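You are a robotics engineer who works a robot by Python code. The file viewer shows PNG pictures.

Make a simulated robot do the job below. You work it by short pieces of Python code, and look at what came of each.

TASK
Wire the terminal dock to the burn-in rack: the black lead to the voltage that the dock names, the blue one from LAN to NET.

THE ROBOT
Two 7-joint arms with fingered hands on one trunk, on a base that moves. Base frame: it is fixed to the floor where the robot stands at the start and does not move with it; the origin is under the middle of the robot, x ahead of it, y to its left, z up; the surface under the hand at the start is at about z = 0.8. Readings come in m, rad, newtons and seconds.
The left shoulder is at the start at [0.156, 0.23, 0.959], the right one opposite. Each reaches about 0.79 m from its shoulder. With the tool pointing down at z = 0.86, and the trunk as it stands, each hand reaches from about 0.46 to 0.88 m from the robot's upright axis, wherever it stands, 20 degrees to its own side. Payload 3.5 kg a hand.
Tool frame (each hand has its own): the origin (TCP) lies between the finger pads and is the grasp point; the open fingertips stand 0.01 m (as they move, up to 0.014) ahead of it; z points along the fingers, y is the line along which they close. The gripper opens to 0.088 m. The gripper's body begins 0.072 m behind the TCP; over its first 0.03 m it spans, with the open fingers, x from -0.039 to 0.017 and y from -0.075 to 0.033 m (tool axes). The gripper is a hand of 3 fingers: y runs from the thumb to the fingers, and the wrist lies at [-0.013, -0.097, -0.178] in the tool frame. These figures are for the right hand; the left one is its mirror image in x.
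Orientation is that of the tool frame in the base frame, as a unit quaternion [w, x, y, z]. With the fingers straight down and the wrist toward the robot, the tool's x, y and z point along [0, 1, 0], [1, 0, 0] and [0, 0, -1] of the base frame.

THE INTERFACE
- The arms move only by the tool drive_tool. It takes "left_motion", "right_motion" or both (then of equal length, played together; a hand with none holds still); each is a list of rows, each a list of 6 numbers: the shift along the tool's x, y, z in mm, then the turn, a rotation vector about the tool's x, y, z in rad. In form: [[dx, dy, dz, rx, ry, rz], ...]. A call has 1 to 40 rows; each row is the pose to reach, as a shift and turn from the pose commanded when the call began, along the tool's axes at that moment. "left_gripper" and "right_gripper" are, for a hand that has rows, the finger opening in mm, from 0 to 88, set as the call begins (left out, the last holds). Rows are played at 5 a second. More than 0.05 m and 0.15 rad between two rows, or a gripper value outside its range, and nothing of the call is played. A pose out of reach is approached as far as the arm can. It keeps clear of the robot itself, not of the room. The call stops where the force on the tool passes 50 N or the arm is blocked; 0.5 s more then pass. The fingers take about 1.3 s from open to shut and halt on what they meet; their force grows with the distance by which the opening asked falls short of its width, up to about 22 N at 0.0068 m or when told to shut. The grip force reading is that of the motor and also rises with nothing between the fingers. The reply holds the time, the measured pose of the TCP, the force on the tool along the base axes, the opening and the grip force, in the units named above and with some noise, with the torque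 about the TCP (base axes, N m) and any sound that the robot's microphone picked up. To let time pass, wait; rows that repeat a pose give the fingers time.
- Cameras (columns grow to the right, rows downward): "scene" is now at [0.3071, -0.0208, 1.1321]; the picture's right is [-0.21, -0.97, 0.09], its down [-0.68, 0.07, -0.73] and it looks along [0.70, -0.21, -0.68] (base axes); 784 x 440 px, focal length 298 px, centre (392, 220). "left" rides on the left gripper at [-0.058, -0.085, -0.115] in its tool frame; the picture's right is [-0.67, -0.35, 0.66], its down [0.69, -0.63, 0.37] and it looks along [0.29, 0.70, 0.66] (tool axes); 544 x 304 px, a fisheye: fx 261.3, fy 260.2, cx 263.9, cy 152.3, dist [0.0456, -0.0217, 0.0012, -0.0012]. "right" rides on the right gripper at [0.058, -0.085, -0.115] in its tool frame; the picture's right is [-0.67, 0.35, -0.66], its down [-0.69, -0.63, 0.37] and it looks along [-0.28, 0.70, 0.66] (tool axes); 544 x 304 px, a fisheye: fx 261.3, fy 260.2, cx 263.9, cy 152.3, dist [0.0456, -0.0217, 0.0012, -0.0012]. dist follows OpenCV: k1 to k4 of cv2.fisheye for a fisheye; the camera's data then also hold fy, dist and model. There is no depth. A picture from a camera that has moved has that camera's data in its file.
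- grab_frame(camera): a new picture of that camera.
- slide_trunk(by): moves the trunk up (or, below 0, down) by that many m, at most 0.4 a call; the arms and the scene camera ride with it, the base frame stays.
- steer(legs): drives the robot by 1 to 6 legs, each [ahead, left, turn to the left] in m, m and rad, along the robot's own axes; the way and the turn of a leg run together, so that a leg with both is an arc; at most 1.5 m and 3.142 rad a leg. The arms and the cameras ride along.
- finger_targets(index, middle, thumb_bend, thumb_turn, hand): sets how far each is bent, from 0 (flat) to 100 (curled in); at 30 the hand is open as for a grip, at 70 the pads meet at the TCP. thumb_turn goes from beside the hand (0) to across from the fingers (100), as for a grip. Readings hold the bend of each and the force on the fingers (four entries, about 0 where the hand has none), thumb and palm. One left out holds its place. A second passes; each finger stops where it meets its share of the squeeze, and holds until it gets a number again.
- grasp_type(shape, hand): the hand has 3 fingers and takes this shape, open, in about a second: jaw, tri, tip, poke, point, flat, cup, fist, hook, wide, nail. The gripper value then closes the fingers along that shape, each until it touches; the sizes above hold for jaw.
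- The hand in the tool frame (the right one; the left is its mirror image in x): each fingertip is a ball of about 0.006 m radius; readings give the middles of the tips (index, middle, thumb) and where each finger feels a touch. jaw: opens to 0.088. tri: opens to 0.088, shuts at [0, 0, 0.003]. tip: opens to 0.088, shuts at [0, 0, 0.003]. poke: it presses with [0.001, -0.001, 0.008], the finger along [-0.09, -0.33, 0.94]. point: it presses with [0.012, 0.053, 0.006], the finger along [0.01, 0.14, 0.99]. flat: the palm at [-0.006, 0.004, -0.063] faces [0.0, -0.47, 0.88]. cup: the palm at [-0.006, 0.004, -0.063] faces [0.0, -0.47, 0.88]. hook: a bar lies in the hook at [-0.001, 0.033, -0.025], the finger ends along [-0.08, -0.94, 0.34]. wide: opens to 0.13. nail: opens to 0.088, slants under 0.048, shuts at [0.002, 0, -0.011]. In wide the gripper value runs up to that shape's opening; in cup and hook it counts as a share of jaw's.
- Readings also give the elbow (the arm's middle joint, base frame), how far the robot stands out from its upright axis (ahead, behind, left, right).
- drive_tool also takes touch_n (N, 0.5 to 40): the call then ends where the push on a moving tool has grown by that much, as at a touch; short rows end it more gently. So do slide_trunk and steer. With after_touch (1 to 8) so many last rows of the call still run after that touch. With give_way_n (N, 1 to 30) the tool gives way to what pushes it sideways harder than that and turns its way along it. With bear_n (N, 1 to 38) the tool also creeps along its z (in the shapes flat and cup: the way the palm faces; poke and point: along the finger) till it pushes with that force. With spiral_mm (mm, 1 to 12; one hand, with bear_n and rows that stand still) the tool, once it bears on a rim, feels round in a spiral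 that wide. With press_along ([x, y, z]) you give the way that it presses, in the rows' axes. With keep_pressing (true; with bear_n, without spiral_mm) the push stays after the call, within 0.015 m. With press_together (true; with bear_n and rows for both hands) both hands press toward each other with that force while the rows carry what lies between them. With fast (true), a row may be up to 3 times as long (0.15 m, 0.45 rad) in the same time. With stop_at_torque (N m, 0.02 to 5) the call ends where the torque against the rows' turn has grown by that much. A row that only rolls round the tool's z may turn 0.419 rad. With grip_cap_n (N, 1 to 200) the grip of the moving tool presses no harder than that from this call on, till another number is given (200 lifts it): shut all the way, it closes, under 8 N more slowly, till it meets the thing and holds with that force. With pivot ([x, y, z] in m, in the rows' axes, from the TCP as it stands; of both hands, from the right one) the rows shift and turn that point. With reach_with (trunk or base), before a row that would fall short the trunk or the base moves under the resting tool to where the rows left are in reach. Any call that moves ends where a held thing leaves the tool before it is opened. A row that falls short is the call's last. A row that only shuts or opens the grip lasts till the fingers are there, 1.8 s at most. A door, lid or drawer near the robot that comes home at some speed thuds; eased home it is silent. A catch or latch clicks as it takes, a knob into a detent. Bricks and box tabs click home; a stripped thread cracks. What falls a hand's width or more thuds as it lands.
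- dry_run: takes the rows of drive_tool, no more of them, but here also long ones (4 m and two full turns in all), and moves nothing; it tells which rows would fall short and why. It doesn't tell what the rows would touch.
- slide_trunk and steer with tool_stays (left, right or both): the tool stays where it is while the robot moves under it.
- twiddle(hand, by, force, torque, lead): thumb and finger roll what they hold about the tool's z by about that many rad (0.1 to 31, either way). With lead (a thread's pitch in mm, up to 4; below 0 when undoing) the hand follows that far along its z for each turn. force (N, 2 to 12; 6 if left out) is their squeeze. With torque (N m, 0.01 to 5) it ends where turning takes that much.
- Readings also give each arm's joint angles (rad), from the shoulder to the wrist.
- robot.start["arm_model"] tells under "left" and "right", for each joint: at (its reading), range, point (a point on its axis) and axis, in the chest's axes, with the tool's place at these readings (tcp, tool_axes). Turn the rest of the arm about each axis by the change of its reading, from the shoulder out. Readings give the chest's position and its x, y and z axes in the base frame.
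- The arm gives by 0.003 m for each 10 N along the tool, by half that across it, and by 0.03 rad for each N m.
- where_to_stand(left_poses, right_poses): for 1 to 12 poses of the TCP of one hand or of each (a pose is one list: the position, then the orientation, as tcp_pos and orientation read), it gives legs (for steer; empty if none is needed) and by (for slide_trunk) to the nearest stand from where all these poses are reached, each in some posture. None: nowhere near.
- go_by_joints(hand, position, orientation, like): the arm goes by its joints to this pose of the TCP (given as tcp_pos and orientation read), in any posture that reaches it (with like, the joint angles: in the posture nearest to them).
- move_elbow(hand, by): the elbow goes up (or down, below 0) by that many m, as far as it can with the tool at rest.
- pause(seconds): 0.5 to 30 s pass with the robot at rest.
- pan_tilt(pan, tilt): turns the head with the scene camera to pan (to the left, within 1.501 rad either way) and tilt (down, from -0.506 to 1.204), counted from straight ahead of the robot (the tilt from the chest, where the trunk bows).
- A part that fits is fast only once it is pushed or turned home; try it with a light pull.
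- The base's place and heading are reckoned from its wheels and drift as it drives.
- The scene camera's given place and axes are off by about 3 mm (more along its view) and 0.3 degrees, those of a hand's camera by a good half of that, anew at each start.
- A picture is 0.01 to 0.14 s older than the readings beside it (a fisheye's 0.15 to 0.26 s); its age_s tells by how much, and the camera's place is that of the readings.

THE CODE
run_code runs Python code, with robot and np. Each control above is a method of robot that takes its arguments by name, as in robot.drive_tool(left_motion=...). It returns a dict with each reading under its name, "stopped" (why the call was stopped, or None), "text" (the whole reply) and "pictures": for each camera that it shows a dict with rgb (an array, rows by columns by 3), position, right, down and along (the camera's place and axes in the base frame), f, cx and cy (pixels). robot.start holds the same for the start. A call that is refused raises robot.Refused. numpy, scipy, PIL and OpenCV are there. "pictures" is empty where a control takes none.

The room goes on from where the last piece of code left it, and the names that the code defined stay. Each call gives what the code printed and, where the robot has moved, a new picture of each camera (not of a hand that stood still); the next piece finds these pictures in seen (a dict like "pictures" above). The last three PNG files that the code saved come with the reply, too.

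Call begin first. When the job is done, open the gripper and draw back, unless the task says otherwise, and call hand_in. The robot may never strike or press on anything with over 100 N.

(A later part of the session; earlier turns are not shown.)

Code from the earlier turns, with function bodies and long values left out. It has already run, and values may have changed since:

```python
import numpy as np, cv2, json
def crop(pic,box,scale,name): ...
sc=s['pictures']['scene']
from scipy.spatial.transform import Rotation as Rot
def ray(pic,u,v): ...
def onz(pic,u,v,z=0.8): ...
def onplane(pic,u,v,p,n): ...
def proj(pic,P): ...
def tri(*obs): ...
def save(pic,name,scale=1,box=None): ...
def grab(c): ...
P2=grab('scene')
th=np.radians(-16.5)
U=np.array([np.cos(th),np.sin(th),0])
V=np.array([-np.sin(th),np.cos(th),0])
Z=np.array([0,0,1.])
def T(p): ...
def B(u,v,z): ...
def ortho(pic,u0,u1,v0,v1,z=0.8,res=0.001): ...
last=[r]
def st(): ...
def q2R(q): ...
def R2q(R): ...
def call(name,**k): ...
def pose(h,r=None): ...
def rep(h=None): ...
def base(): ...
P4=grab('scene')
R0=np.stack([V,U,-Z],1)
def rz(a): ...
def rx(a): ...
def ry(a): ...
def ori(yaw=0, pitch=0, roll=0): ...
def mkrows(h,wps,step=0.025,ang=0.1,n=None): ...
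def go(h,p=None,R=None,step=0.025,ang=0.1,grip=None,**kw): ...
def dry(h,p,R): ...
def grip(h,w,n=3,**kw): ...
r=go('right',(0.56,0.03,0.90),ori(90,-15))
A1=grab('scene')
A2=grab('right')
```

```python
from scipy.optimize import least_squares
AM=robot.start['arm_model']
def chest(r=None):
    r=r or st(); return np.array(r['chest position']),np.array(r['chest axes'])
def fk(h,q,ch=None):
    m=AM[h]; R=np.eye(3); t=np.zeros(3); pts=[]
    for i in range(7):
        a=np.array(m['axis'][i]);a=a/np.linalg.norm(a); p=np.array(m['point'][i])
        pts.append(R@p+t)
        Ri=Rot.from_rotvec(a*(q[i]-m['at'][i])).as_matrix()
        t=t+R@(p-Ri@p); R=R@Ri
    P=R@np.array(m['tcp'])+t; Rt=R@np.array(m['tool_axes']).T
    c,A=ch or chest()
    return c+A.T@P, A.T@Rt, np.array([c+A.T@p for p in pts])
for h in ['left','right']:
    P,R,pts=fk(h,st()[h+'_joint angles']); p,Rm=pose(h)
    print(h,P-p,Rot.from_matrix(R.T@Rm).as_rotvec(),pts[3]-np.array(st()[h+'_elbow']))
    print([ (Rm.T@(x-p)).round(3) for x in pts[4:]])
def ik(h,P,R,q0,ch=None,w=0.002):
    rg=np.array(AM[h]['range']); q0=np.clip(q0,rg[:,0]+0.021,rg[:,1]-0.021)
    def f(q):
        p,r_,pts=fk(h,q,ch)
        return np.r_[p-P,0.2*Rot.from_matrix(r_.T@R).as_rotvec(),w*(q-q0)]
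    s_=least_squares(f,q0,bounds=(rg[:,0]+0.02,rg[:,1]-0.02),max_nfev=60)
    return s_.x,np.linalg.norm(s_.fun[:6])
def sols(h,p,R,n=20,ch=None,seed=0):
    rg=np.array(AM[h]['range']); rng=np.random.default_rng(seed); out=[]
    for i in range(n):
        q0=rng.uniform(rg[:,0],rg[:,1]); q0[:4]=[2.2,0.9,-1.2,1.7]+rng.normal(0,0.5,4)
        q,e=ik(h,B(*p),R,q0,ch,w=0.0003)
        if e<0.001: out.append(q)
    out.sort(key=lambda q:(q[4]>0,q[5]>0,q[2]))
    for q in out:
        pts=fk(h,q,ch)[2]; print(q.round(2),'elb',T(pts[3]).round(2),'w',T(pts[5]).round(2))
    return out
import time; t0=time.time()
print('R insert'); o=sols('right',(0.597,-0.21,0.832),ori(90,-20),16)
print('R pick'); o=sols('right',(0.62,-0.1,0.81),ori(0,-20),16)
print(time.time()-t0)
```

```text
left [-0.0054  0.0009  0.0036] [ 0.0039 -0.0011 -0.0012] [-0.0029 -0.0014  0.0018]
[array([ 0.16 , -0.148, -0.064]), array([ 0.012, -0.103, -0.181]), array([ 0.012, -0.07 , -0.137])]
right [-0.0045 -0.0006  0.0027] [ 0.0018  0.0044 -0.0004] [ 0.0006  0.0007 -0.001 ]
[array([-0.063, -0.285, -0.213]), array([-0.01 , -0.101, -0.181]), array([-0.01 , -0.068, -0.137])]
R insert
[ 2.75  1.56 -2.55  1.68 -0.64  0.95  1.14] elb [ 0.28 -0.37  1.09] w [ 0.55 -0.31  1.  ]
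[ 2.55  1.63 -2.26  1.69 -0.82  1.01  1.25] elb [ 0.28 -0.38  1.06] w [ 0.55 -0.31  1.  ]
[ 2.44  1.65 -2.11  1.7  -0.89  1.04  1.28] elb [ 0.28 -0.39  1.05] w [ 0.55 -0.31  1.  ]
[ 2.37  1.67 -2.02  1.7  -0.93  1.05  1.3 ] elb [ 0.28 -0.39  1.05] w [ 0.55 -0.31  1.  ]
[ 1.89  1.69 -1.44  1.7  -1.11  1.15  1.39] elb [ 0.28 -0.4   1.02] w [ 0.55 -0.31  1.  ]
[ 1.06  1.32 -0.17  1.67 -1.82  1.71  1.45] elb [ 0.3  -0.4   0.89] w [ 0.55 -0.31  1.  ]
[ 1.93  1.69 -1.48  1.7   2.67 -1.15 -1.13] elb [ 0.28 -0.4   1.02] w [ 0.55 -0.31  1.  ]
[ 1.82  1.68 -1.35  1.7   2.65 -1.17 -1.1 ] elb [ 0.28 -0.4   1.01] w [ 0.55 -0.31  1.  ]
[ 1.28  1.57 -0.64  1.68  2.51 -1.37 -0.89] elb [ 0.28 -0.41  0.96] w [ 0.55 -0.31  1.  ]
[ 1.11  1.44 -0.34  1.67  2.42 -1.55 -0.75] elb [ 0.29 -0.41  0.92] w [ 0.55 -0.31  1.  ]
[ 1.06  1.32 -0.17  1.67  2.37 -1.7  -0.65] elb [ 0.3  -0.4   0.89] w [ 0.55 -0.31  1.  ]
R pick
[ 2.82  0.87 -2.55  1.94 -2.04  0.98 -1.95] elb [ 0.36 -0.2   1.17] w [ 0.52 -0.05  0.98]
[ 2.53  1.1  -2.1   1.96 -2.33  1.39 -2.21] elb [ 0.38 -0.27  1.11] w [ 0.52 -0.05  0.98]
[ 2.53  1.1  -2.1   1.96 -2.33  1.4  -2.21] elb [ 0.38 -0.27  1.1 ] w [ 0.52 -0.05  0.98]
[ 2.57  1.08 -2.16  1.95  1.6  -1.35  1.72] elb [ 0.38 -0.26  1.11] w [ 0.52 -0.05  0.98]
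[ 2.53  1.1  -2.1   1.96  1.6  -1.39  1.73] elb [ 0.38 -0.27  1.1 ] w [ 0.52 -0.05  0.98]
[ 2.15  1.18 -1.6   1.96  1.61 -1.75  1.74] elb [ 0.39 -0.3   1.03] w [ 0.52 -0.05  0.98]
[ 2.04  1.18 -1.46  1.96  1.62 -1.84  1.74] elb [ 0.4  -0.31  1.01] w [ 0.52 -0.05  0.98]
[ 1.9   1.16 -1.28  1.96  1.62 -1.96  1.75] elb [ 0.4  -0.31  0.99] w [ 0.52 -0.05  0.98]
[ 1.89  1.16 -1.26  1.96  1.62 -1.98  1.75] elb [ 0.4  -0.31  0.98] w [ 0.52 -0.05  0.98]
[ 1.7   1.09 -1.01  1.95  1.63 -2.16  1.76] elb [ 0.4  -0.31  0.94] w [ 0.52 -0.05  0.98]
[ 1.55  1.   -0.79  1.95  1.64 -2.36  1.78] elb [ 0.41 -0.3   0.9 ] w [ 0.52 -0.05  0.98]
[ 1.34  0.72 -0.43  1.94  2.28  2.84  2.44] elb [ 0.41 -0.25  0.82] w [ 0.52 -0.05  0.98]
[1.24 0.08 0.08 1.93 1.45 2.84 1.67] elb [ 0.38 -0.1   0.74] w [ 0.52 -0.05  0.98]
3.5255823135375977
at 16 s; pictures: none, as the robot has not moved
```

```python
def ok(h,p,R):
    r=robot.dry_run(**{h+'_motion':mkrows(h,[(B(*p),R)],step=0.04,ang=0.14)})
    good=r['text'].startswith('every row')
    if not good: print(r['text'][:500])
    return good
def sgo(h,p,R,**k):
    if not ok(h,p,R): raise RuntimeError('not in reach')
    return go(h,p,R,**k)
sgo('right',(0.56,-0.08,1.08),ori(20))
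# wall corner line from two views
def planeline(pic,a,b):
    o,d1=ray(pic,*a);_,d2=ray(pic,*b);n=np.cross(d1,d2);return o,n/np.linalg.norm(n)
print(T(onplane(P4,590,138,B(0,-0.5,0),V)),T(onplane(P4,678,2,B(0,-0.5,0),V)))
print(T(onplane(P2,655/1.5,200/1.5,B(0,-0.5,0),V)),T(onplane(P2,752/1.5,2,B(0,-0.5,0),V)))
r=call('steer',legs=[[-0.15,0.2,0]])
rep();base()
print('R');o=sols('right',(0.42,0.05,1.1),ori(0,0),14)
print('L');o=sols('left',(0.42,0.55,1.1),ori(0,0),14)
```

```text
right hand would fall short: row 4, 5, 6 (row 4: joint 7 at its end (1 is at the shoulder); short by 0.017 m and 0.052 rad; another posture of the arm reaches the last pose; with reach_with the robot looks for a place from which the rows are in reach)
right fingertips at the last pose, as now bent (base frame): [[0.532, -0.231, 1.076], [0.533, -0.245, 1.076], [0.495, -0.239, 1.077]]
Traceback (most recent call last):
  File "code9", line 10, in <module>
    sgo('right',(0.56,-0.08,1.08),ori(20))
    ~~~^^^^^^^^^^^^^^^^^^^^^^^^^^^^^^^^^^^
  File "code9", line 8, in sgo
    if not ok(h,p,R): raise RuntimeError('not in reach')
                      ^^^^^^^^^^^^^^^^^^^^^^^^^^^^^^^^^^
RuntimeError: not in reach
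at 16 s; pictures: scene
```

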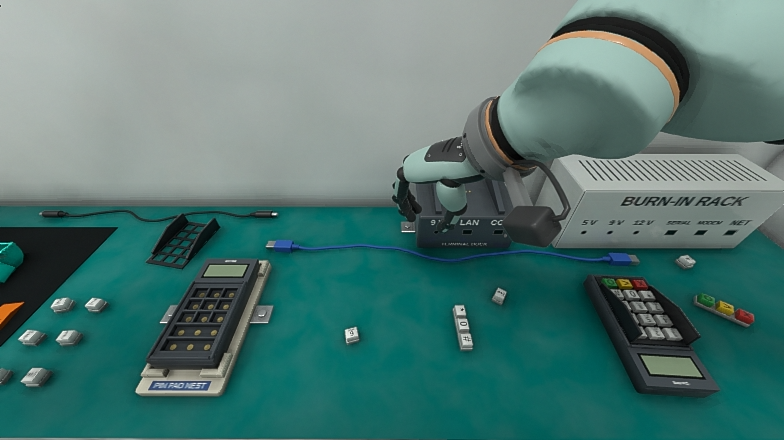

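```python
sgo('right',(0.56,0.05,0.95),ori(0))
sgo('right',(0.55,-0.08,1.05),ori(0))
print(T(onplane(P4,590,138,B(0,-0.5,0),V)),T(onplane(P4,678,2,B(0,-0.5,0),V)))
print(T(onplane(P2,655/1.5,200/1.5,B(0,-0.5,0),V)),T(onplane(P2,752/1.5,2,B(0,-0.5,0),V)))
r=call('steer',legs=[[-0.2,0.2,0]])
rep();base()
print('R');o=sols('right',(0.38,0.05,1.05),ori(0,0),14)
print('L');o=sols('left',(0.38,0.55,1.05),ori(0,0),14)
```

```text
[ 0.7175 -0.5     0.8834] [ 0.7164 -0.5     1.1112]
[ 0.7174 -0.5     0.8792] [ 0.7129 -0.5     1.1385]
STOPPED steer stopped in leg 1: the robot was blocked (the scanner: something stands in the base's way); the commanded pose is now the measured one
left tcp [0.2822 0.5372 1.1137] x [ 0.01  1.   -0.  ] z [-0. -0. -1.] F [-0.2  0.3  0. ] gap 0.0877 gf 0.0 elb [0.102 0.753 1.103] q [2.538, 1.518, -1.019, 1.848, 2.728, -2.464, 1.904]
right tcp [0.356  0.1123 1.0506] x [ 0.  1. -0.] z [ 0. -0. -1.] F [1.2 0.1 0.5] gap 0.0255 gf 0.1 elb [ 0.109 -0.132  1.137] q [2.738, 1.377, -1.573, 1.845, -2.004, 1.84, -2.688]
base [-0.1943  0.2969] -0.3 out [0.601, 0.26, 0.529, 0.491] trunk [-0.049, 0.405]
R
[ 2.93  1.45 -1.93  1.75 -1.85  1.63 -2.82] elb [ 0.08 -0.15  1.14] w [0.28 0.04 1.23]
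[ 2.66  1.48 -1.57  1.75 -2.01  1.8  -2.87] elb [ 0.1  -0.15  1.12] w [0.28 0.04 1.23]
[ 1.96  1.24 -0.54  1.73 -2.81  2.54  2.93] elb [ 0.18 -0.14  1.02] w [0.28 0.04 1.23]
[ 2.95  1.45 -1.95  1.75  2.27 -1.62  1.29] elb [ 0.08 -0.15  1.14] w [0.28 0.04 1.23]
[ 2.83  1.47 -1.8   1.75  2.26 -1.69  1.34] elb [ 0.09 -0.15  1.13] w [0.28 0.04 1.23]
[ 2.76  1.47 -1.7   1.75  2.26 -1.74  1.36] elb [ 0.09 -0.15  1.12] w [0.28 0.04 1.23]
[ 2.54  1.47 -1.41  1.75  2.25 -1.88  1.44] elb [ 0.11 -0.16  1.1 ] w [0.28 0.04 1.23]
[ 2.38  1.45 -1.19  1.75  2.26 -1.99  1.5 ] elb [ 0.12 -0.16  1.09] w [0.28 0.04 1.23]
[ 2.36  1.45 -1.16  1.75  2.26 -2.01  1.51] elb [ 0.13 -0.16  1.08] w [0.28 0.04 1.23]
[ 2.01  1.29 -0.63  1.73  2.33 -2.43  1.75] elb [ 0.17 -0.14  1.03] w [0.28 0.04 1.23]
L
[ 2.84  1.51 -1.8   1.76 -1.93  1.71 -2.87] elb [0.09 0.74 1.13] w [0.28 0.56 1.23]
[ 2.65  1.52 -1.56  1.76 -2.03  1.82 -2.91] elb [0.1  0.75 1.11] w [0.28 0.56 1.23]
[ 1.93  1.29 -0.51  1.74 -2.79  2.54  2.91] elb [0.18 0.73 1.02] w [0.28 0.56 1.23]
[ 2.95  1.5  -1.94  1.76  2.27 -1.65  1.28] elb [0.08 0.74 1.14] w [0.28 0.56 1.23]
[ 2.84  1.51 -1.81  1.76  2.26 -1.71  1.32] elb [0.09 0.74 1.13] w [0.28 0.56 1.23]
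[ 2.77  1.52 -1.71  1.76  2.26 -1.75  1.34] elb [0.09 0.75 1.12] w [0.28 0.56 1.23]
[ 2.5   1.52 -1.36  1.76  2.26 -1.91  1.43] elb [0.11 0.75 1.1 ] w [0.28 0.56 1.23]
[ 2.35  1.49 -1.16  1.76  2.27 -2.01  1.48] elb [0.12 0.75 1.08] w [0.28 0.56 1.23]
[ 2.31  1.49 -1.11  1.76  2.27 -2.04  1.5 ] elb [0.13 0.75 1.08] w [0.28 0.56 1.23]
[ 1.98  1.34 -0.61  1.74  2.34 -2.42  1.72] elb [0.17 0.74 1.03] w [0.28 0.56 1.23]
at 28 s; pictures: scene, right, left
```

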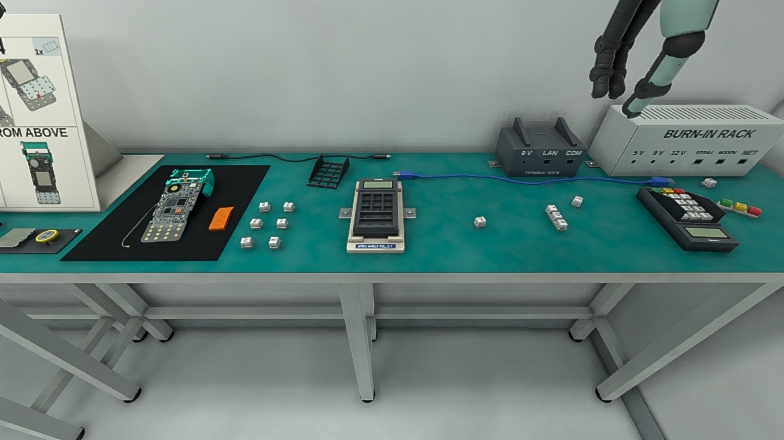

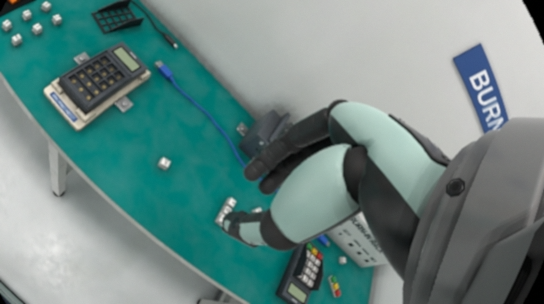

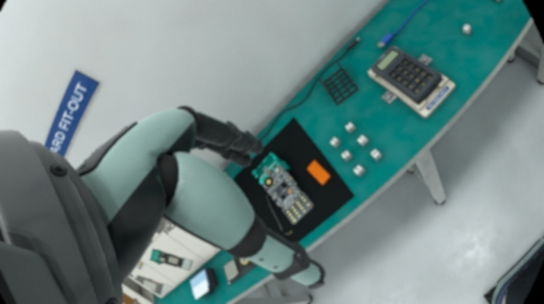

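```python
call('pan_tilt',pan=1.5,tilt=0.8); Q1=grab('scene'); save(Q1,'a.png',1.3)
call('pan_tilt',pan=-1.5,tilt=0.8); Q2=grab('scene'); save(Q2,'b.png',1.3)
call('pan_tilt',pan=0,tilt=0.3)
print(r['text'][:600])
```

```text
time: 27.6
left_tcp_pos: [0.4231, 0.4349, 1.1137]
left_orientation: [-0.001, 0.803, 0.595, -0.001]
left_ft_force: [-0.1, 0.3, 0.0]
left_moment: [0.02, -0.03, -0.04]
left_finger_gap: 0.0877
left_finger_force: 0.0
left_shape: jaw
left_bend: [30.0, 30.0, 30.0, 97.0]
left_finger forces: [0.0, 0.0, 0.0, 0.1, 0.0, 0.0]
left_fingertips: [[-0.005, 0.0488, 0.0023], [0.0088, 0.0497, 0.0031], [0.0009, -0.0494, 0.0005]]
left_joint angles: [2.538, 1.518, -1.019, 1.848, 2.728, -2.464, 1.904]
left_elbow: [0.3117, 0.6925, 1.1032]
right_tcp_pos: [0.3732, 0.0066, 1.0506]
right_orientation: [0.001, 0.802, 0.597,
at 35 s; pictures: scene, a.png, b.png
```

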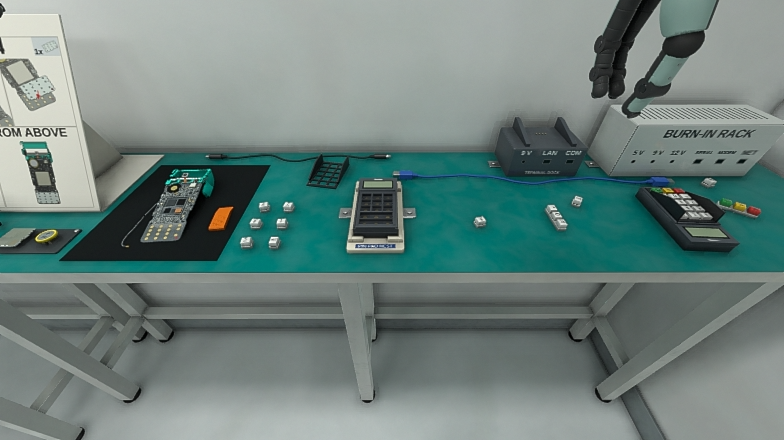

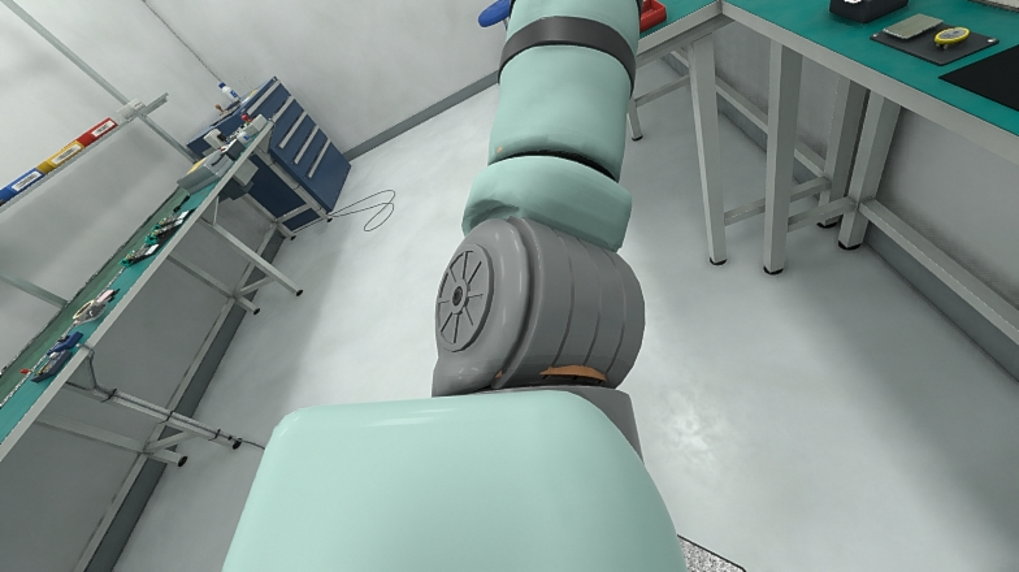

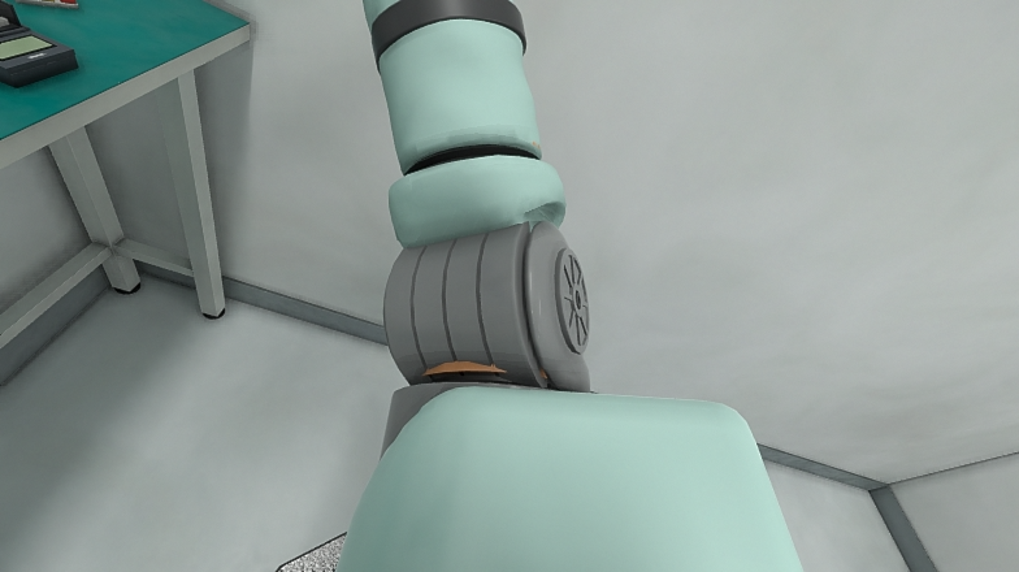

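```python
print(T(onz(Q1,2,350,0.8)),T(onz(Q1,200,100,0.8)))
r=call('go_by_joints',hand='right',position=[float(x) for x in B(0.36,0.08,1.08)],orientation=R2q(ori(0)),like=[2.5,1.47,-1.4,1.75,2.25,-1.88,1.44])
rep();base()
```

```text
[-1.3144  0.7848  0.8   ] [-1.4282  2.5289  0.8   ]
left tcp [0.2822 0.5372 1.1137] x [ 0.01  1.   -0.  ] z [-0. -0. -1.] F [ 0.3  0.1 -0.9] gap 0.0877 gf 0.0 elb [0.102 0.753 1.103] q [2.539, 1.518, -1.019, 1.848, 2.728, -2.464, 1.904]
right tcp [0.3603 0.0798 1.0808] x [-0.  1. -0.] z [ 0. -0. -1.] F [ 0.5 -1.   0.4] gap 0.0256 gf 0.1 elb [ 0.112 -0.14   1.126] q [2.656, 1.407, -1.41, 1.742, 2.361, -1.997, 1.562]
base [-0.1943  0.2969] -0.3 out [0.605, 0.26, 0.529, 0.498] trunk [-0.049, 0.405]
at 40 s; pictures: scene, right
```

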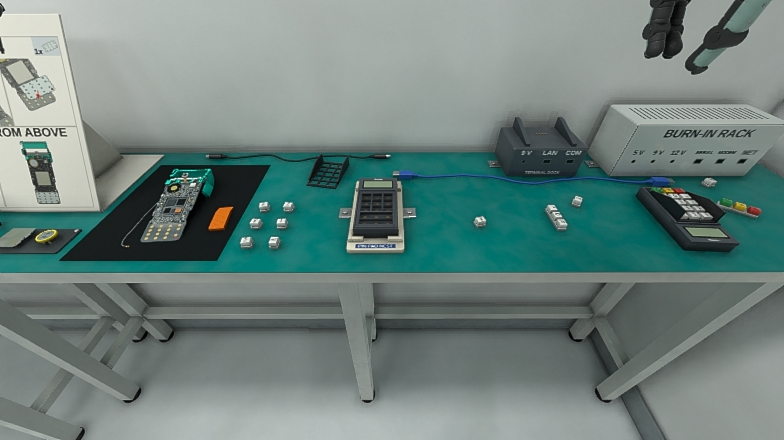

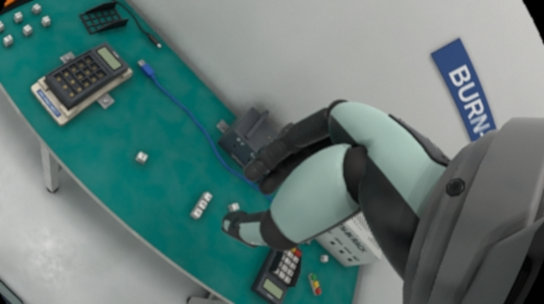

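```python
sgo('right',(0.36,0.15,1.02),ori(30,0))
sgo('right',(0.34,0.28,1.0),ori(90,15))
rep('right')
call('pan_tilt',pan=0,tilt=0.0)
def toolgrid(pic,h,x=0.0,y0=-0.13,y1=0.07,z0=-0.14,z1=0.03,res=0.0004):
    p,R=pose(h)
    ys=np.arange(y1,y0,-res);zs=np.arange(z0,z1,res)
    zz,yy=np.meshgrid(zs,ys,indexing='ij')
    P=p+x*R[:,0]+yy.reshape(-1,1)*R[:,1]+zz.reshape(-1,1)*R[:,2]
    q=proj(pic,P).astype(np.float32)
    im=np.ascontiguousarray(cv2.remap(pic['rgb'],q[:,0].reshape(zz.shape),q[:,1].reshape(zz.shape),cv2.INTER_CUBIC))
    for y in np.arange(-0.12,y1,0.01):
        for z in np.arange(z0,z1,0.01):
            cv2.circle(im,(int(round((y1-y)/res)),int(round((z-z0)/res))),3 if abs(y)+abs(z)<1e-6 else 1,(255,0,0),-1)
    return im
ims=[]
for shp,w in [('jaw',26),('jaw',10),('tri',10),('tip',10),('nail',24),('nail',10)]:
    if st()['right_shape']!=shp: call('grasp_type',shape=shp,hand='right')
    grip('right',w,6)
    print(shp,w,st()['right_finger_gap'],st()['right_fingertips'],st()['right_bend'])
    ims.append(toolgrid(grab('scene'),'right'))
save(np.vstack([np.hstack(ims[:3]),np.hstack(ims[3:])]),'a.png')
```

```text
right tcp [0.3405 0.2796 0.9987] x [-0.97 -0.    0.25] z [-0.25 -0.   -0.97] F [-0.4 -0.   0.8] gap 0.0256 gf 0.1 elb [ 0.241 -0.024  1.042] q [2.152, 0.846, -0.993, 1.337, 2.834, -1.861, 0.248]
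jaw 26 0.0263 [[0.0051, 0.0182, 0.0025], [-0.0089, 0.0182, 0.0034], [0.0001, -0.0201, 0.0023]] [59.0, 59.0, 58.0, 100.0]
jaw 10 0.0097 [[0.0054, 0.0104, 0.0033], [-0.0082, 0.0097, 0.0037], [-0.0004, -0.0112, 0.003]] [66.0, 66.0, 67.0, 100.0]
tri 10 0.0105 [[0.0079, 0.0111, 0.0024], [-0.0078, 0.011, 0.0033], [-0.0002, -0.0114, 0.0032]] [65.0, 66.0, 66.0, 100.0]
tip 10 0.0076 [[0.0007, 0.0104, 0.0043], [-0.0063, -0.0021, -0.0389], [-0.0001, -0.0122, 0.0032]] [64.0, 93.0, 67.0, 100.0]
nail 24 0.0244 [[0.0019, 0.0183, -0.0105], [-0.0074, -0.0032, -0.0401], [0.0007, -0.019, -0.0115]] [70.0, 93.0, 50.0, 100.0]
nail 10 0.0098 [[0.0028, 0.012, -0.0096], [-0.0074, -0.0032, -0.0401], [0.0022, -0.0113, -0.0122]] [73.0, 93.0, 50.0, 100.0]
at 63 s; pictures: scene, right, a.png
```

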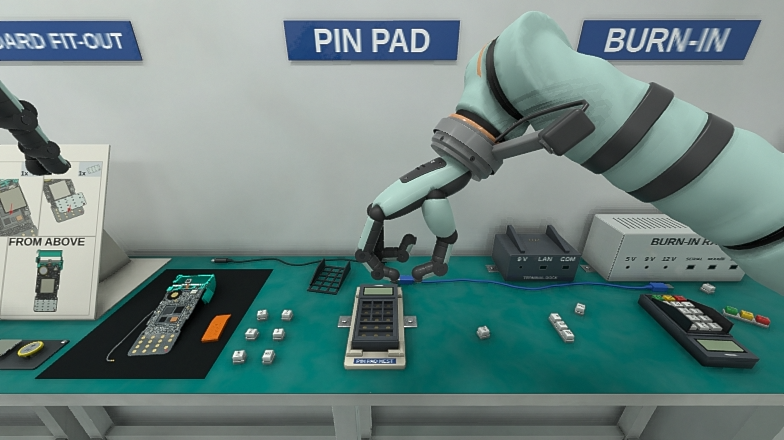

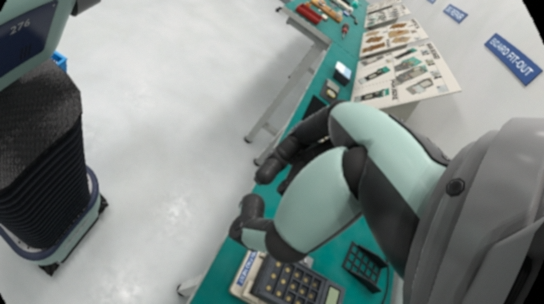

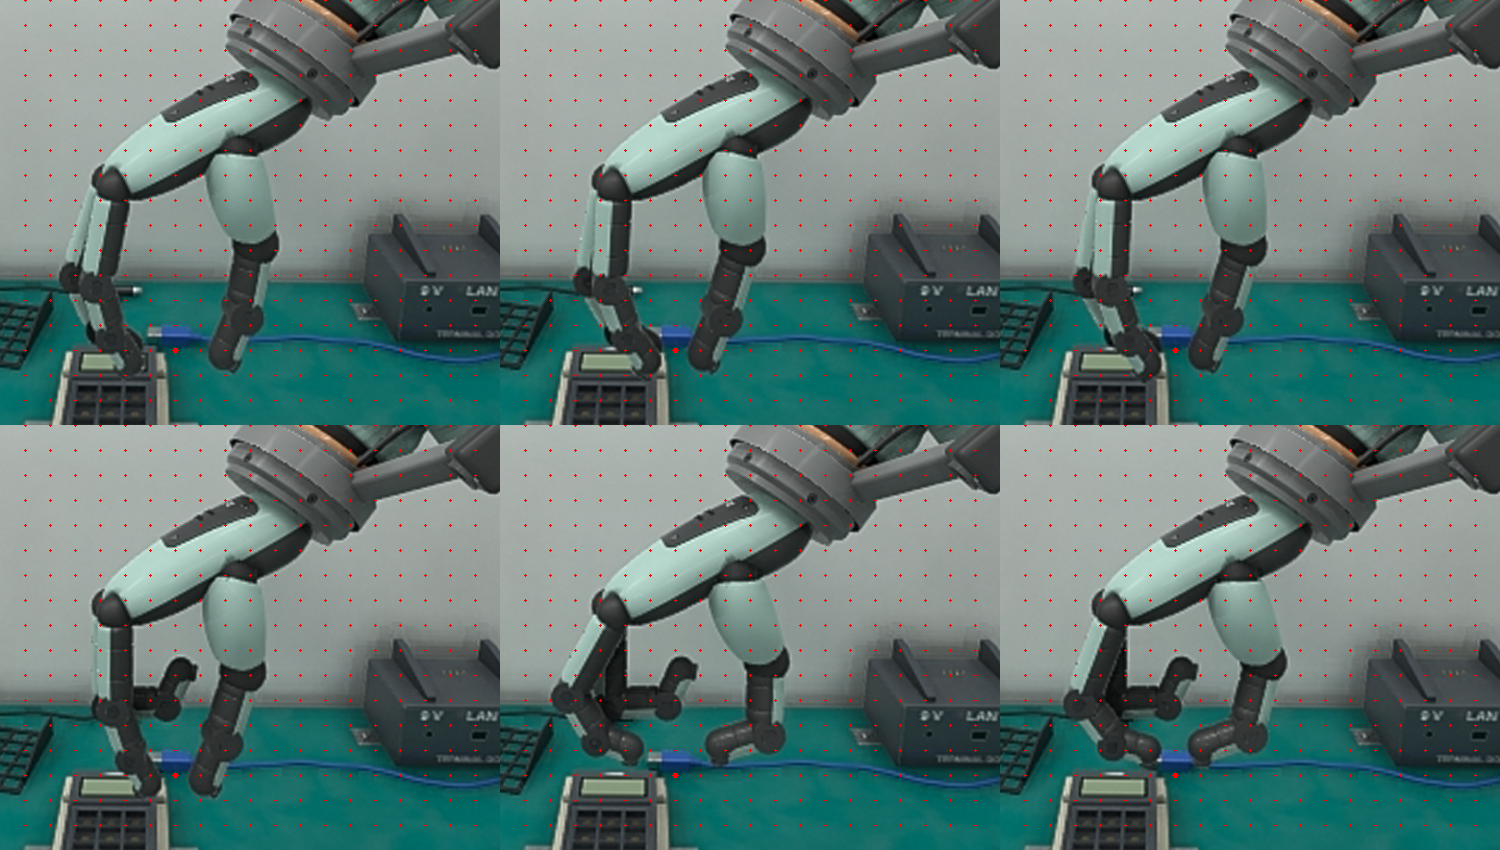

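```python
Q3=grab('right'); print('blue thing',T(onz(Q3,58,58,0.1)),T(onz(Q3,58,58,0.2)))
call('grasp_type',shape='jaw',hand='right')
sgo('right',(0.34,0.2,1.0),ori(0,0),grip=22)
r=call('steer',legs=[[0.22,0.06,0.005]])
call('pan_tilt',pan=0,tilt=0.3)
sgo('right',(0.60,0.23,0.90),ori(0,0))
rep();base()
A1=grab('scene');A2=grab('right');A3=grab('left')
save(A2,'b.png',2.5)
save(ortho(A2,0.56,0.74,0.2,0.5,0.806,0.00025),'c.png')
```

```text
blue thing [-0.7745  0.8748  0.1   ] [-0.6684  0.8086  0.2   ]
left tcp [0.4975 0.602  1.1131] x [-0.  1. -0.] z [-0. -0. -1.] F [-0.  -0.2 -0.4] gap 0.0877 gf 0.0 elb [0.312 0.816 1.107] q [2.52, 1.522, -1.012, 1.857, 2.716, -2.45, 1.897]
right tcp [0.6023 0.2292 0.899 ] x [0. 1. 0.] z [ 0.  0. -1.] F [0.5 1.2 0.1] gap 0.0208 gf 0.1 elb [ 0.392 -0.053  1.084] q [2.334, 1.25, -1.496, 2.058, 1.857, -1.623, 1.854]
base [0.0238 0.359 ] -0.0 out [0.626, 0.255, 0.53, 0.473] trunk [-0.052, 0.403]
at 73 s; pictures: scene, right, left, b.png, c.png
```

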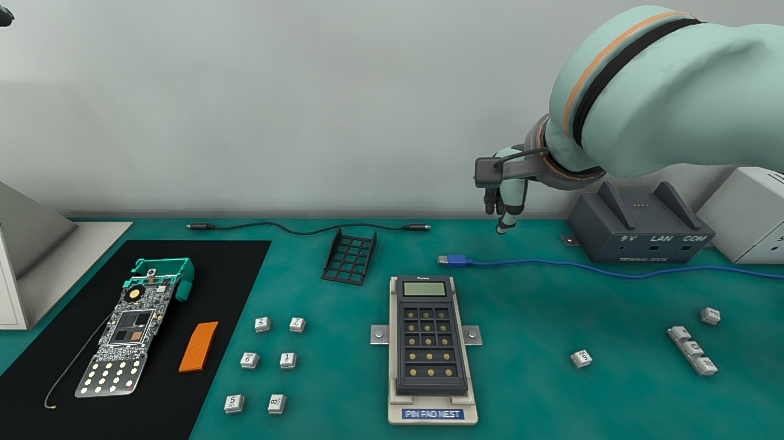

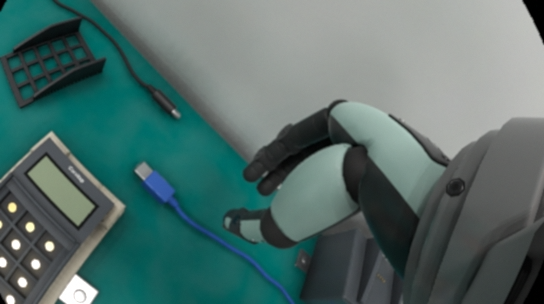

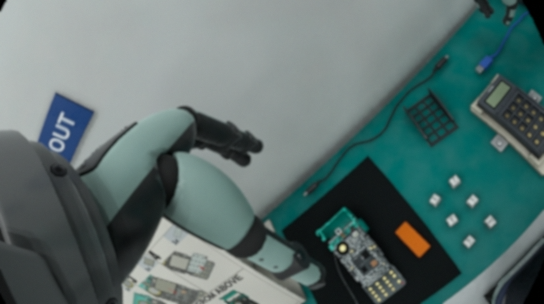

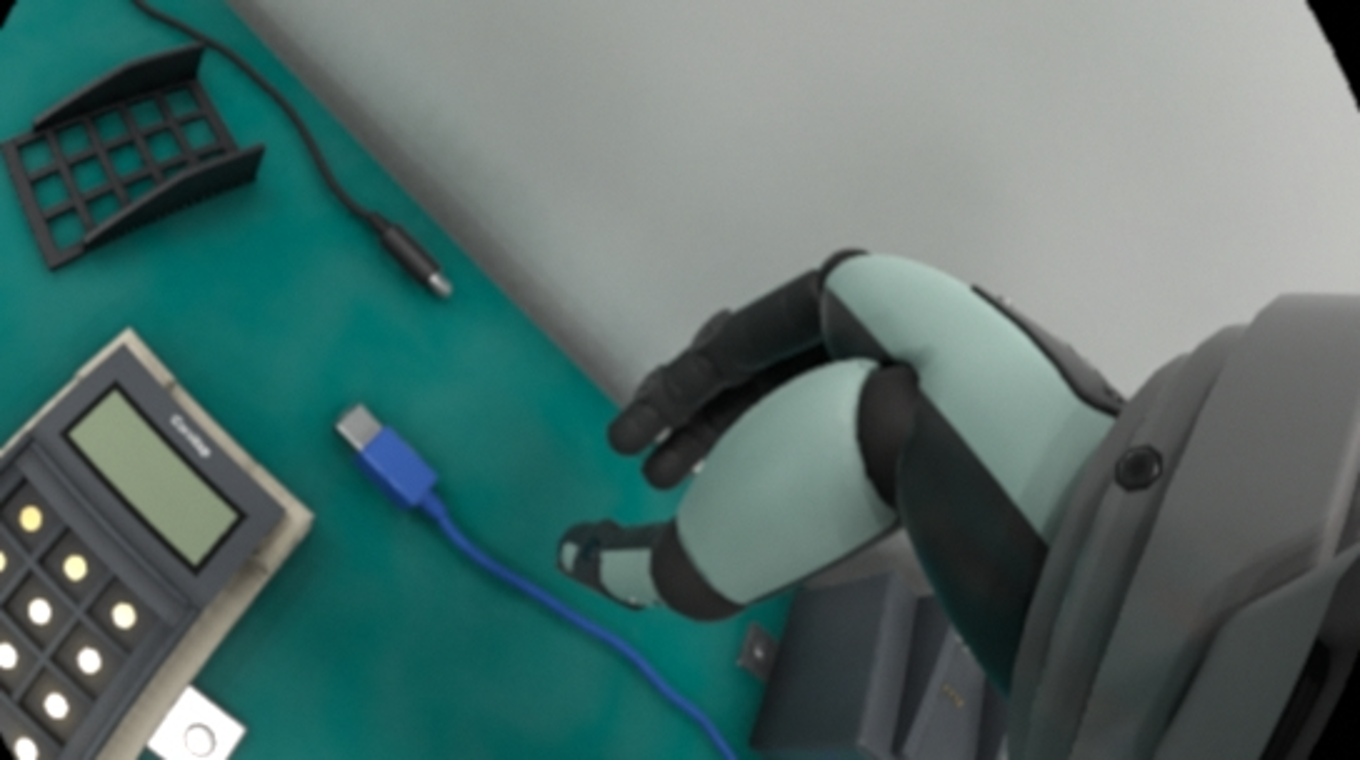

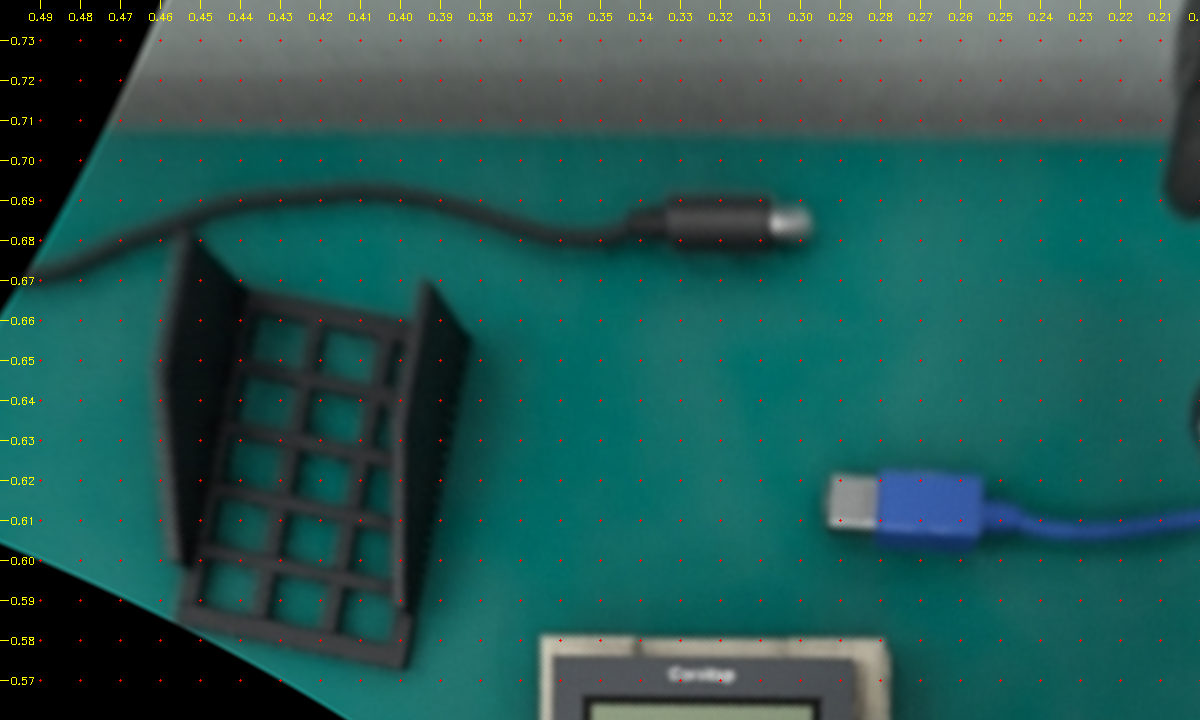

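```python
def tips(h):
    p,R=pose(h); return np.array([T(p+R@np.array(t)) for t in st()[h+'_fingertips']])
def rel(h,d,n=None,step=0.004,**kw):
    p,R=pose(h); D=R.T@B(*d)*1000
    n=n or max(1,int(np.ceil(np.linalg.norm(d)/step)))
    return call('drive_tool',**{h+'_motion':[[float(x) for x in D*(i+1)/n]+[0,0,0] for i in range(n)]},**kw)
sgo('right',(0.655,0.2,0.825),ori(0,0),grip=10)
r=rel('right',(0,0,-0.025),step=0.002,touch_n=1.5)
rep('right');print(tips('right'))
rel('right',(0,0,0.05),step=0.02)
sgo('right',(0.60,0.25,0.87),ori(0,0))
r=call('finger_targets',index=22,middle=22,thumb_bend=40,thumb_turn=0,hand='right')
print(st()['right_fingertips'],st()['right_bend'])
```

```text
STOPPED drive_tool stopped in row 11 (right hand): the force on the tool changed by as much as was asked; the commanded pose now lies on the row's line, as far along as the tool got
right tcp [0.654  0.2006 0.8097] x [-0.    1.   -0.01] z [ 0.   -0.01 -1.  ] F [-0.5 -0.3 -0.8] gap 0.0114 gf 0.2 elb [ 0.411 -0.058  1.028] q [2.079, 1.225, -1.515, 1.95, 1.562, -1.426, 1.723]
[[0.6651 0.2057 0.8071]
 [0.6648 0.1907 0.8074]
 [0.6425 0.2009 0.8076]]
[[0.0063, 0.0572, -0.0013], [-0.0089, 0.0594, 0.0016], [0.0333, -0.0413, -0.0021]] [24.0, 23.0, 40.0, 78.0]
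at 81 s; pictures: scene, right
```

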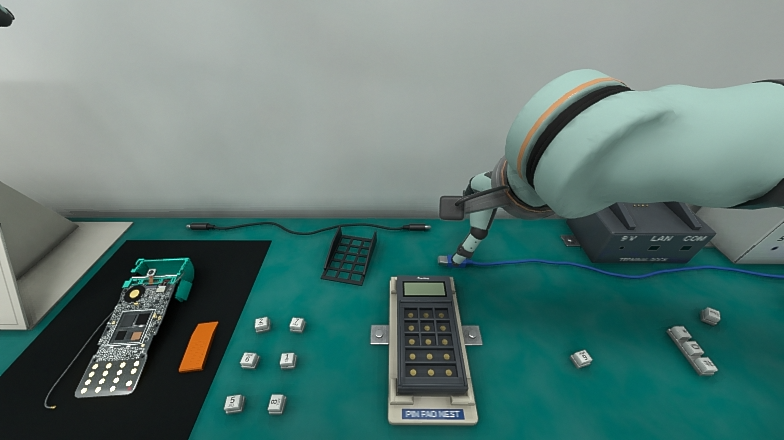

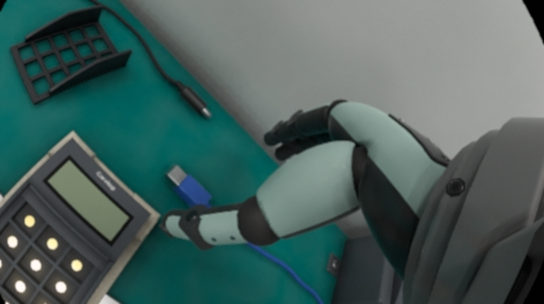

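```python
r=call('finger_targets',index=24,middle=22,thumb_bend=40,thumb_turn=0,hand='right')
print(st()['right_fingertips'],st()['right_bend'])
r=call('finger_targets',index=24,middle=22,thumb_bend=10,thumb_turn=0,hand='right')
print(st()['right_fingertips'],st()['right_bend'])
r=call('pause',seconds=1.0)
print(st()['right_fingertips'],st()['right_bend']); print(r['text'])
```

```text
[[0.0063, 0.0572, -0.0013], [-0.0081, 0.0613, 0.0015], [0.0438, -0.0404, -0.0068]] [24.0, 22.0, 34.0, 72.0]
[[0.0063, 0.0572, -0.0013], [-0.0081, 0.0613, 0.0015], [0.0689, -0.0531, -0.0322]] [24.0, 22.0, 17.0, 40.0]
[[0.0063, 0.0572, -0.0013], [-0.0081, 0.0613, 0.0015], [0.0861, -0.0452, -0.0581]] [24.0, 22.0, 2.0, 18.0]
time: 84.3
left_tcp_pos: [0.6501, 0.436, 1.1142]
left_orientation: [0.0, 0.801, 0.599, -0.002]
left_ft_force: [0.3, -0.1, -0.5]
left_mean force: [-0.02, 0.36, -0.05]
left_moment: [0.0, -0.03, 0.01]
left_finger_gap: 0.0877
left_finger_force: 0.1
left_shape: jaw
left_bend: [30.0, 30.0, 30.0, 97.0]
left_finger forces: [0.1, 0.1, 0.0, 0.0, 0.1, 0.1]
left_fingertips: [[-0.005, 0.0488, 0.0023], [0.0088, 0.0497, 0.0031], [0.0009, -0.0494, 0.0005]]
left_joint angles: [2.52, 1.522, -1.012, 1.857, 2.714, -2.45, 1.895]
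left_elbow: [0.5311, 0.6927, 1.1057]
right_tcp_pos: [0.6467, 0.0694, 0.8695]
right_orientation: [-0.001, 0.801, 0.599, 0.001]
right_ft_force: [0.6, -0.3, -0.4]
right_mean force: [0.06, -0.01, 0.1]
right_moment: [0.02, 0.0, 0.0]
right_finger_gap: 0.126
right_finger_force: 0.1
right_shape: fingers
right_bend: [24.0, 22.0, 2.0, 18.0]
right_finger forces: [0.1, 0.0, 0.0, 0.0, 0.0, 0.0]
right_fingertips: [[0.0063, 0.0572, -0.0013], [-0.0081, 0.0613, 0.0015], [0.0861, -0.0452, -0.0581]]
right_joint angles: [2.271, 1.176, -1.497, 2.075, 1.775, -1.62, 1.944]
right_elbow: [0.3816, -0.1507, 1.0695]
trunk travel left (down, up): [-0.052, 0.403]
robot x, y, heading: [0.1248, 0.3375, -0.288]
stands out: [0.647, 0.255, 0.53, 0.458]
chest position: [0.219, 0.3075, 0.9499]
chest axes: [[0.8716, -0.2597, -0.4157], [0.2854, 0.9584, -0.0004], [0.3986, -0.1182, 0.9095]]
head pan, tilt: [0.0, 0.302]
stops so far: 1
at 84 s; pictures: scene, right
```

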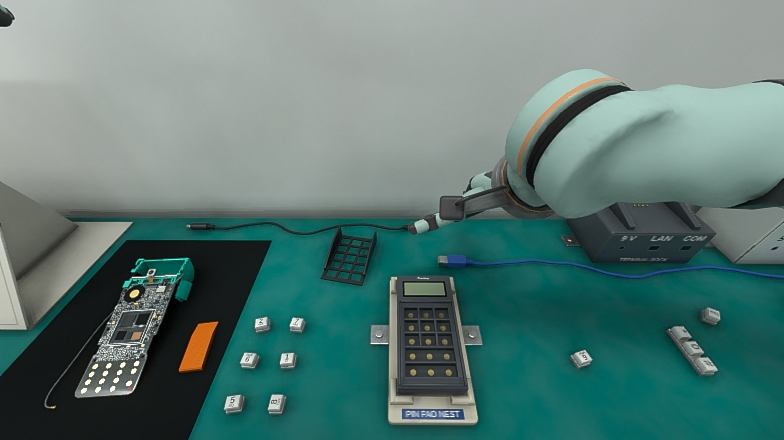

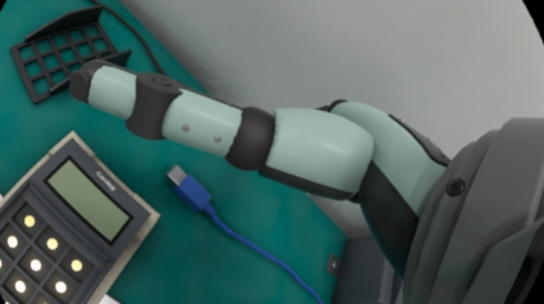

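```python
r=call('finger_targets',index=24,middle=26,hand='right')
print(st()['right_fingertips'],st()['right_bend'])
Rk=ori(0,-5,0)
ft=np.array(st()['right_fingertips']); mid=(ft[0]+ft[1])/2
def tcp_for(pt,R,local): return T(B(*pt)-R@local)
sgo('right',tcp_for((0.685,0.319,0.86),Rk,mid),Rk)
sgo('right',tcp_for((0.699,0.319,0.825),Rk,mid),Rk,step=0.005,touch_n=3)
print(tips('right'));rep('right')
A1=grab('scene');A2=grab('right');A3=grab('left')
save(A2,'b.png',4,(170,60,400,240)); save(A3,'c.png',5,(380,0,544,130))
```

```text
[[0.0063, 0.0572, -0.0013], [-0.0085, 0.0559, 0.0023], [0.0896, -0.0361, -0.0737]] [24.0, 26.0, 3.0, 4.0]
[[0.6996 0.3261 0.8252]
 [0.6983 0.3111 0.8228]
 [0.6062 0.4154 0.8899]]
right tcp [0.6424 0.3198 0.8242] x [ 0.    1.   -0.09] z [ 0.   -0.09 -1.  ] F [ 0.3 -0.5  0.5] gap 0.1304 gf 0.1 elb [0.459 0.048 1.05 ] q [2.234, 0.848, -1.562, 1.801, 1.695, -1.651, 1.981]
at 89 s; pictures: scene, right, b.png, c.png
```

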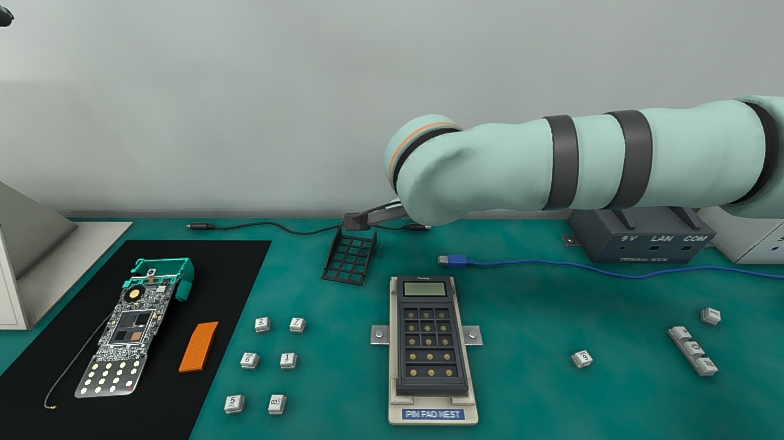

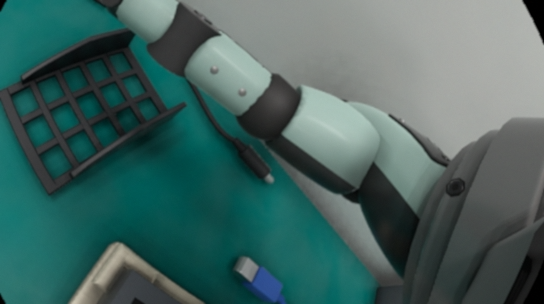

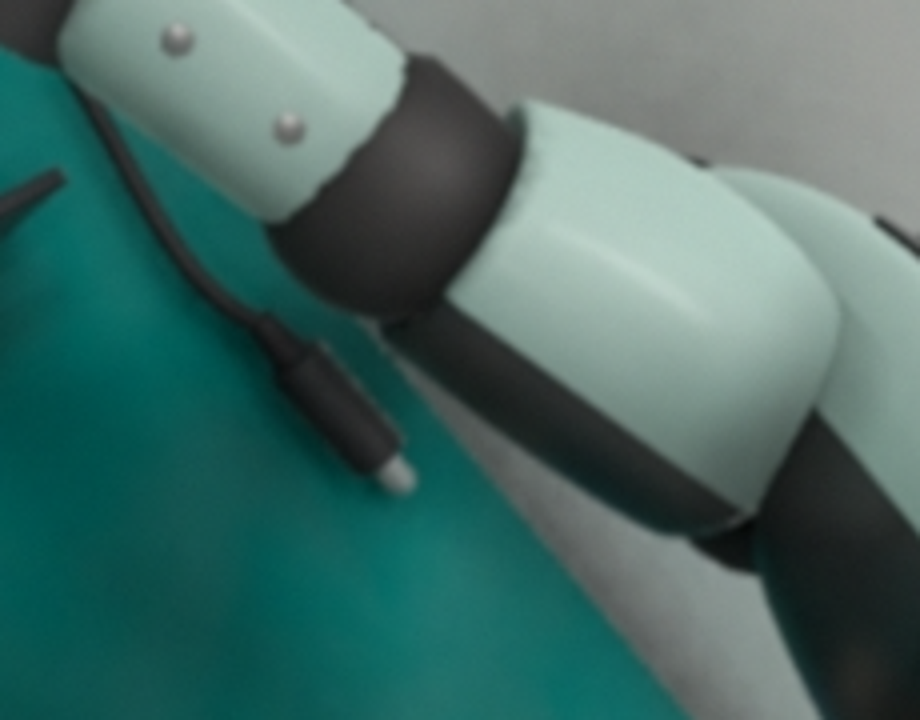

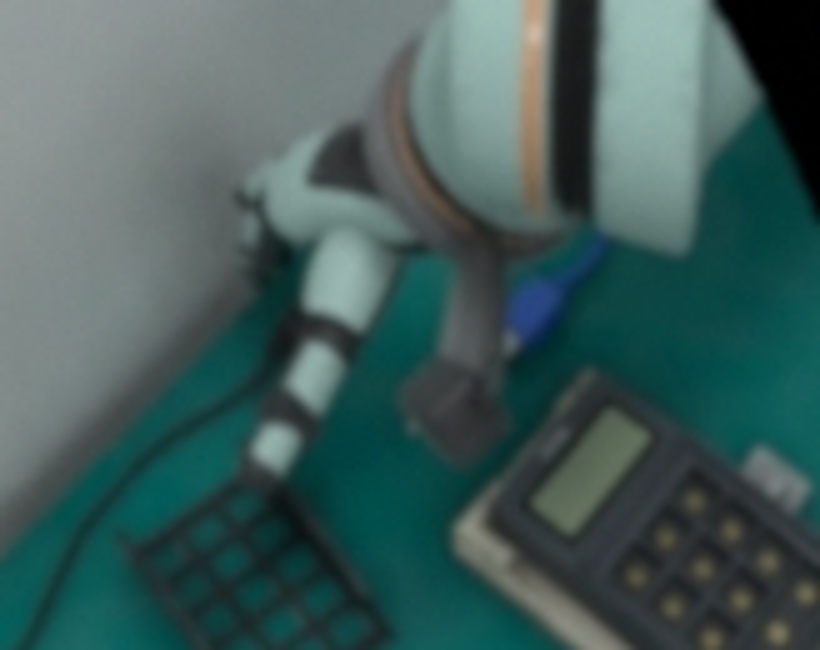

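```python
print(T(onz(A2,170+405/4,60+487/4,0.806)),T(onz(A2,170+295/4,60+360/4,0.806)))
r=rel('right',(0,0,-0.02),step=0.002,touch_n=3)
print(tips('right'));rep('right'); print(st()['right_finger forces'])
```

```text
[0.6794 0.3016 0.806 ] [0.6802 0.3345 0.806 ]
STOPPED drive_tool stopped in row 10 (right hand): the force on the tool changed by as much as was asked; the commanded pose now lies on the row's line, as far along as the tool got
[[0.6997 0.3253 0.809 ]
 [0.6984 0.3102 0.8067]
 [0.6058 0.4145 0.8732]]
right tcp [0.6425 0.3188 0.8079] x [-0.    1.   -0.09] z [ 0.01 -0.09 -1.  ] F [-0.1  0.4  2.9] gap 0.1304 gf 1.3 elb [0.461 0.05  1.041] q [2.203, 0.838, -1.574, 1.808, 1.644, -1.635, 2.0]
[0.1, 2.5, 0.1, 0.0, 0.0, 0.1]
at 91 s; pictures: scene, right
```

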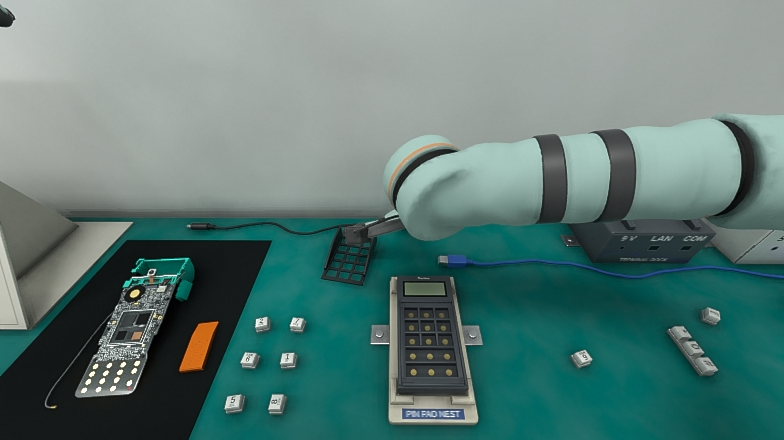

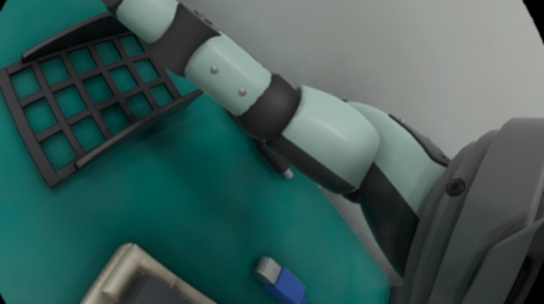

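```python
rel('right',(0,0,0.0015))
r=rel('right',(-0.028,0,0),step=0.003,touch_n=4)
print(tips('right'));rep('right')
rel('right',(0.006,0,0.0))
rel('right',(0,0,0.035),step=0.01)
sgo('right',(0.62,0.31,0.86),ori(0,0))
call('grasp_type',shape='jaw',hand='right'); call('pause',seconds=1)
grip('right',24,5)
A2=grab('right');print(st()['right_fingertips'],st()['right_bend'])
save(ortho(A2,0.58,0.73,0.24,0.48,0.806,0.00025),'c.png')
```

```text
[[0.6663 0.3239 0.8088]
 [0.6708 0.3095 0.8089]
 [0.5783 0.414  0.8751]]
right tcp [0.6145 0.3184 0.8094] x [ 0.    1.   -0.09] z [ 0.   -0.09 -1.  ] F [0.5 0.4 0.5] gap 0.1288 gf 0.5 elb [0.458 0.045 1.05 ] q [2.234, 0.86, -1.588, 1.918, 1.676, -1.674, 2.1]
[[0.005, 0.0182, 0.0031], [-0.0086, 0.018, 0.0033], [0.0002, -0.0179, 0.0024]] [60.0, 59.0, 59.0, 100.0]
at 101 s; pictures: scene, right, c.png
```

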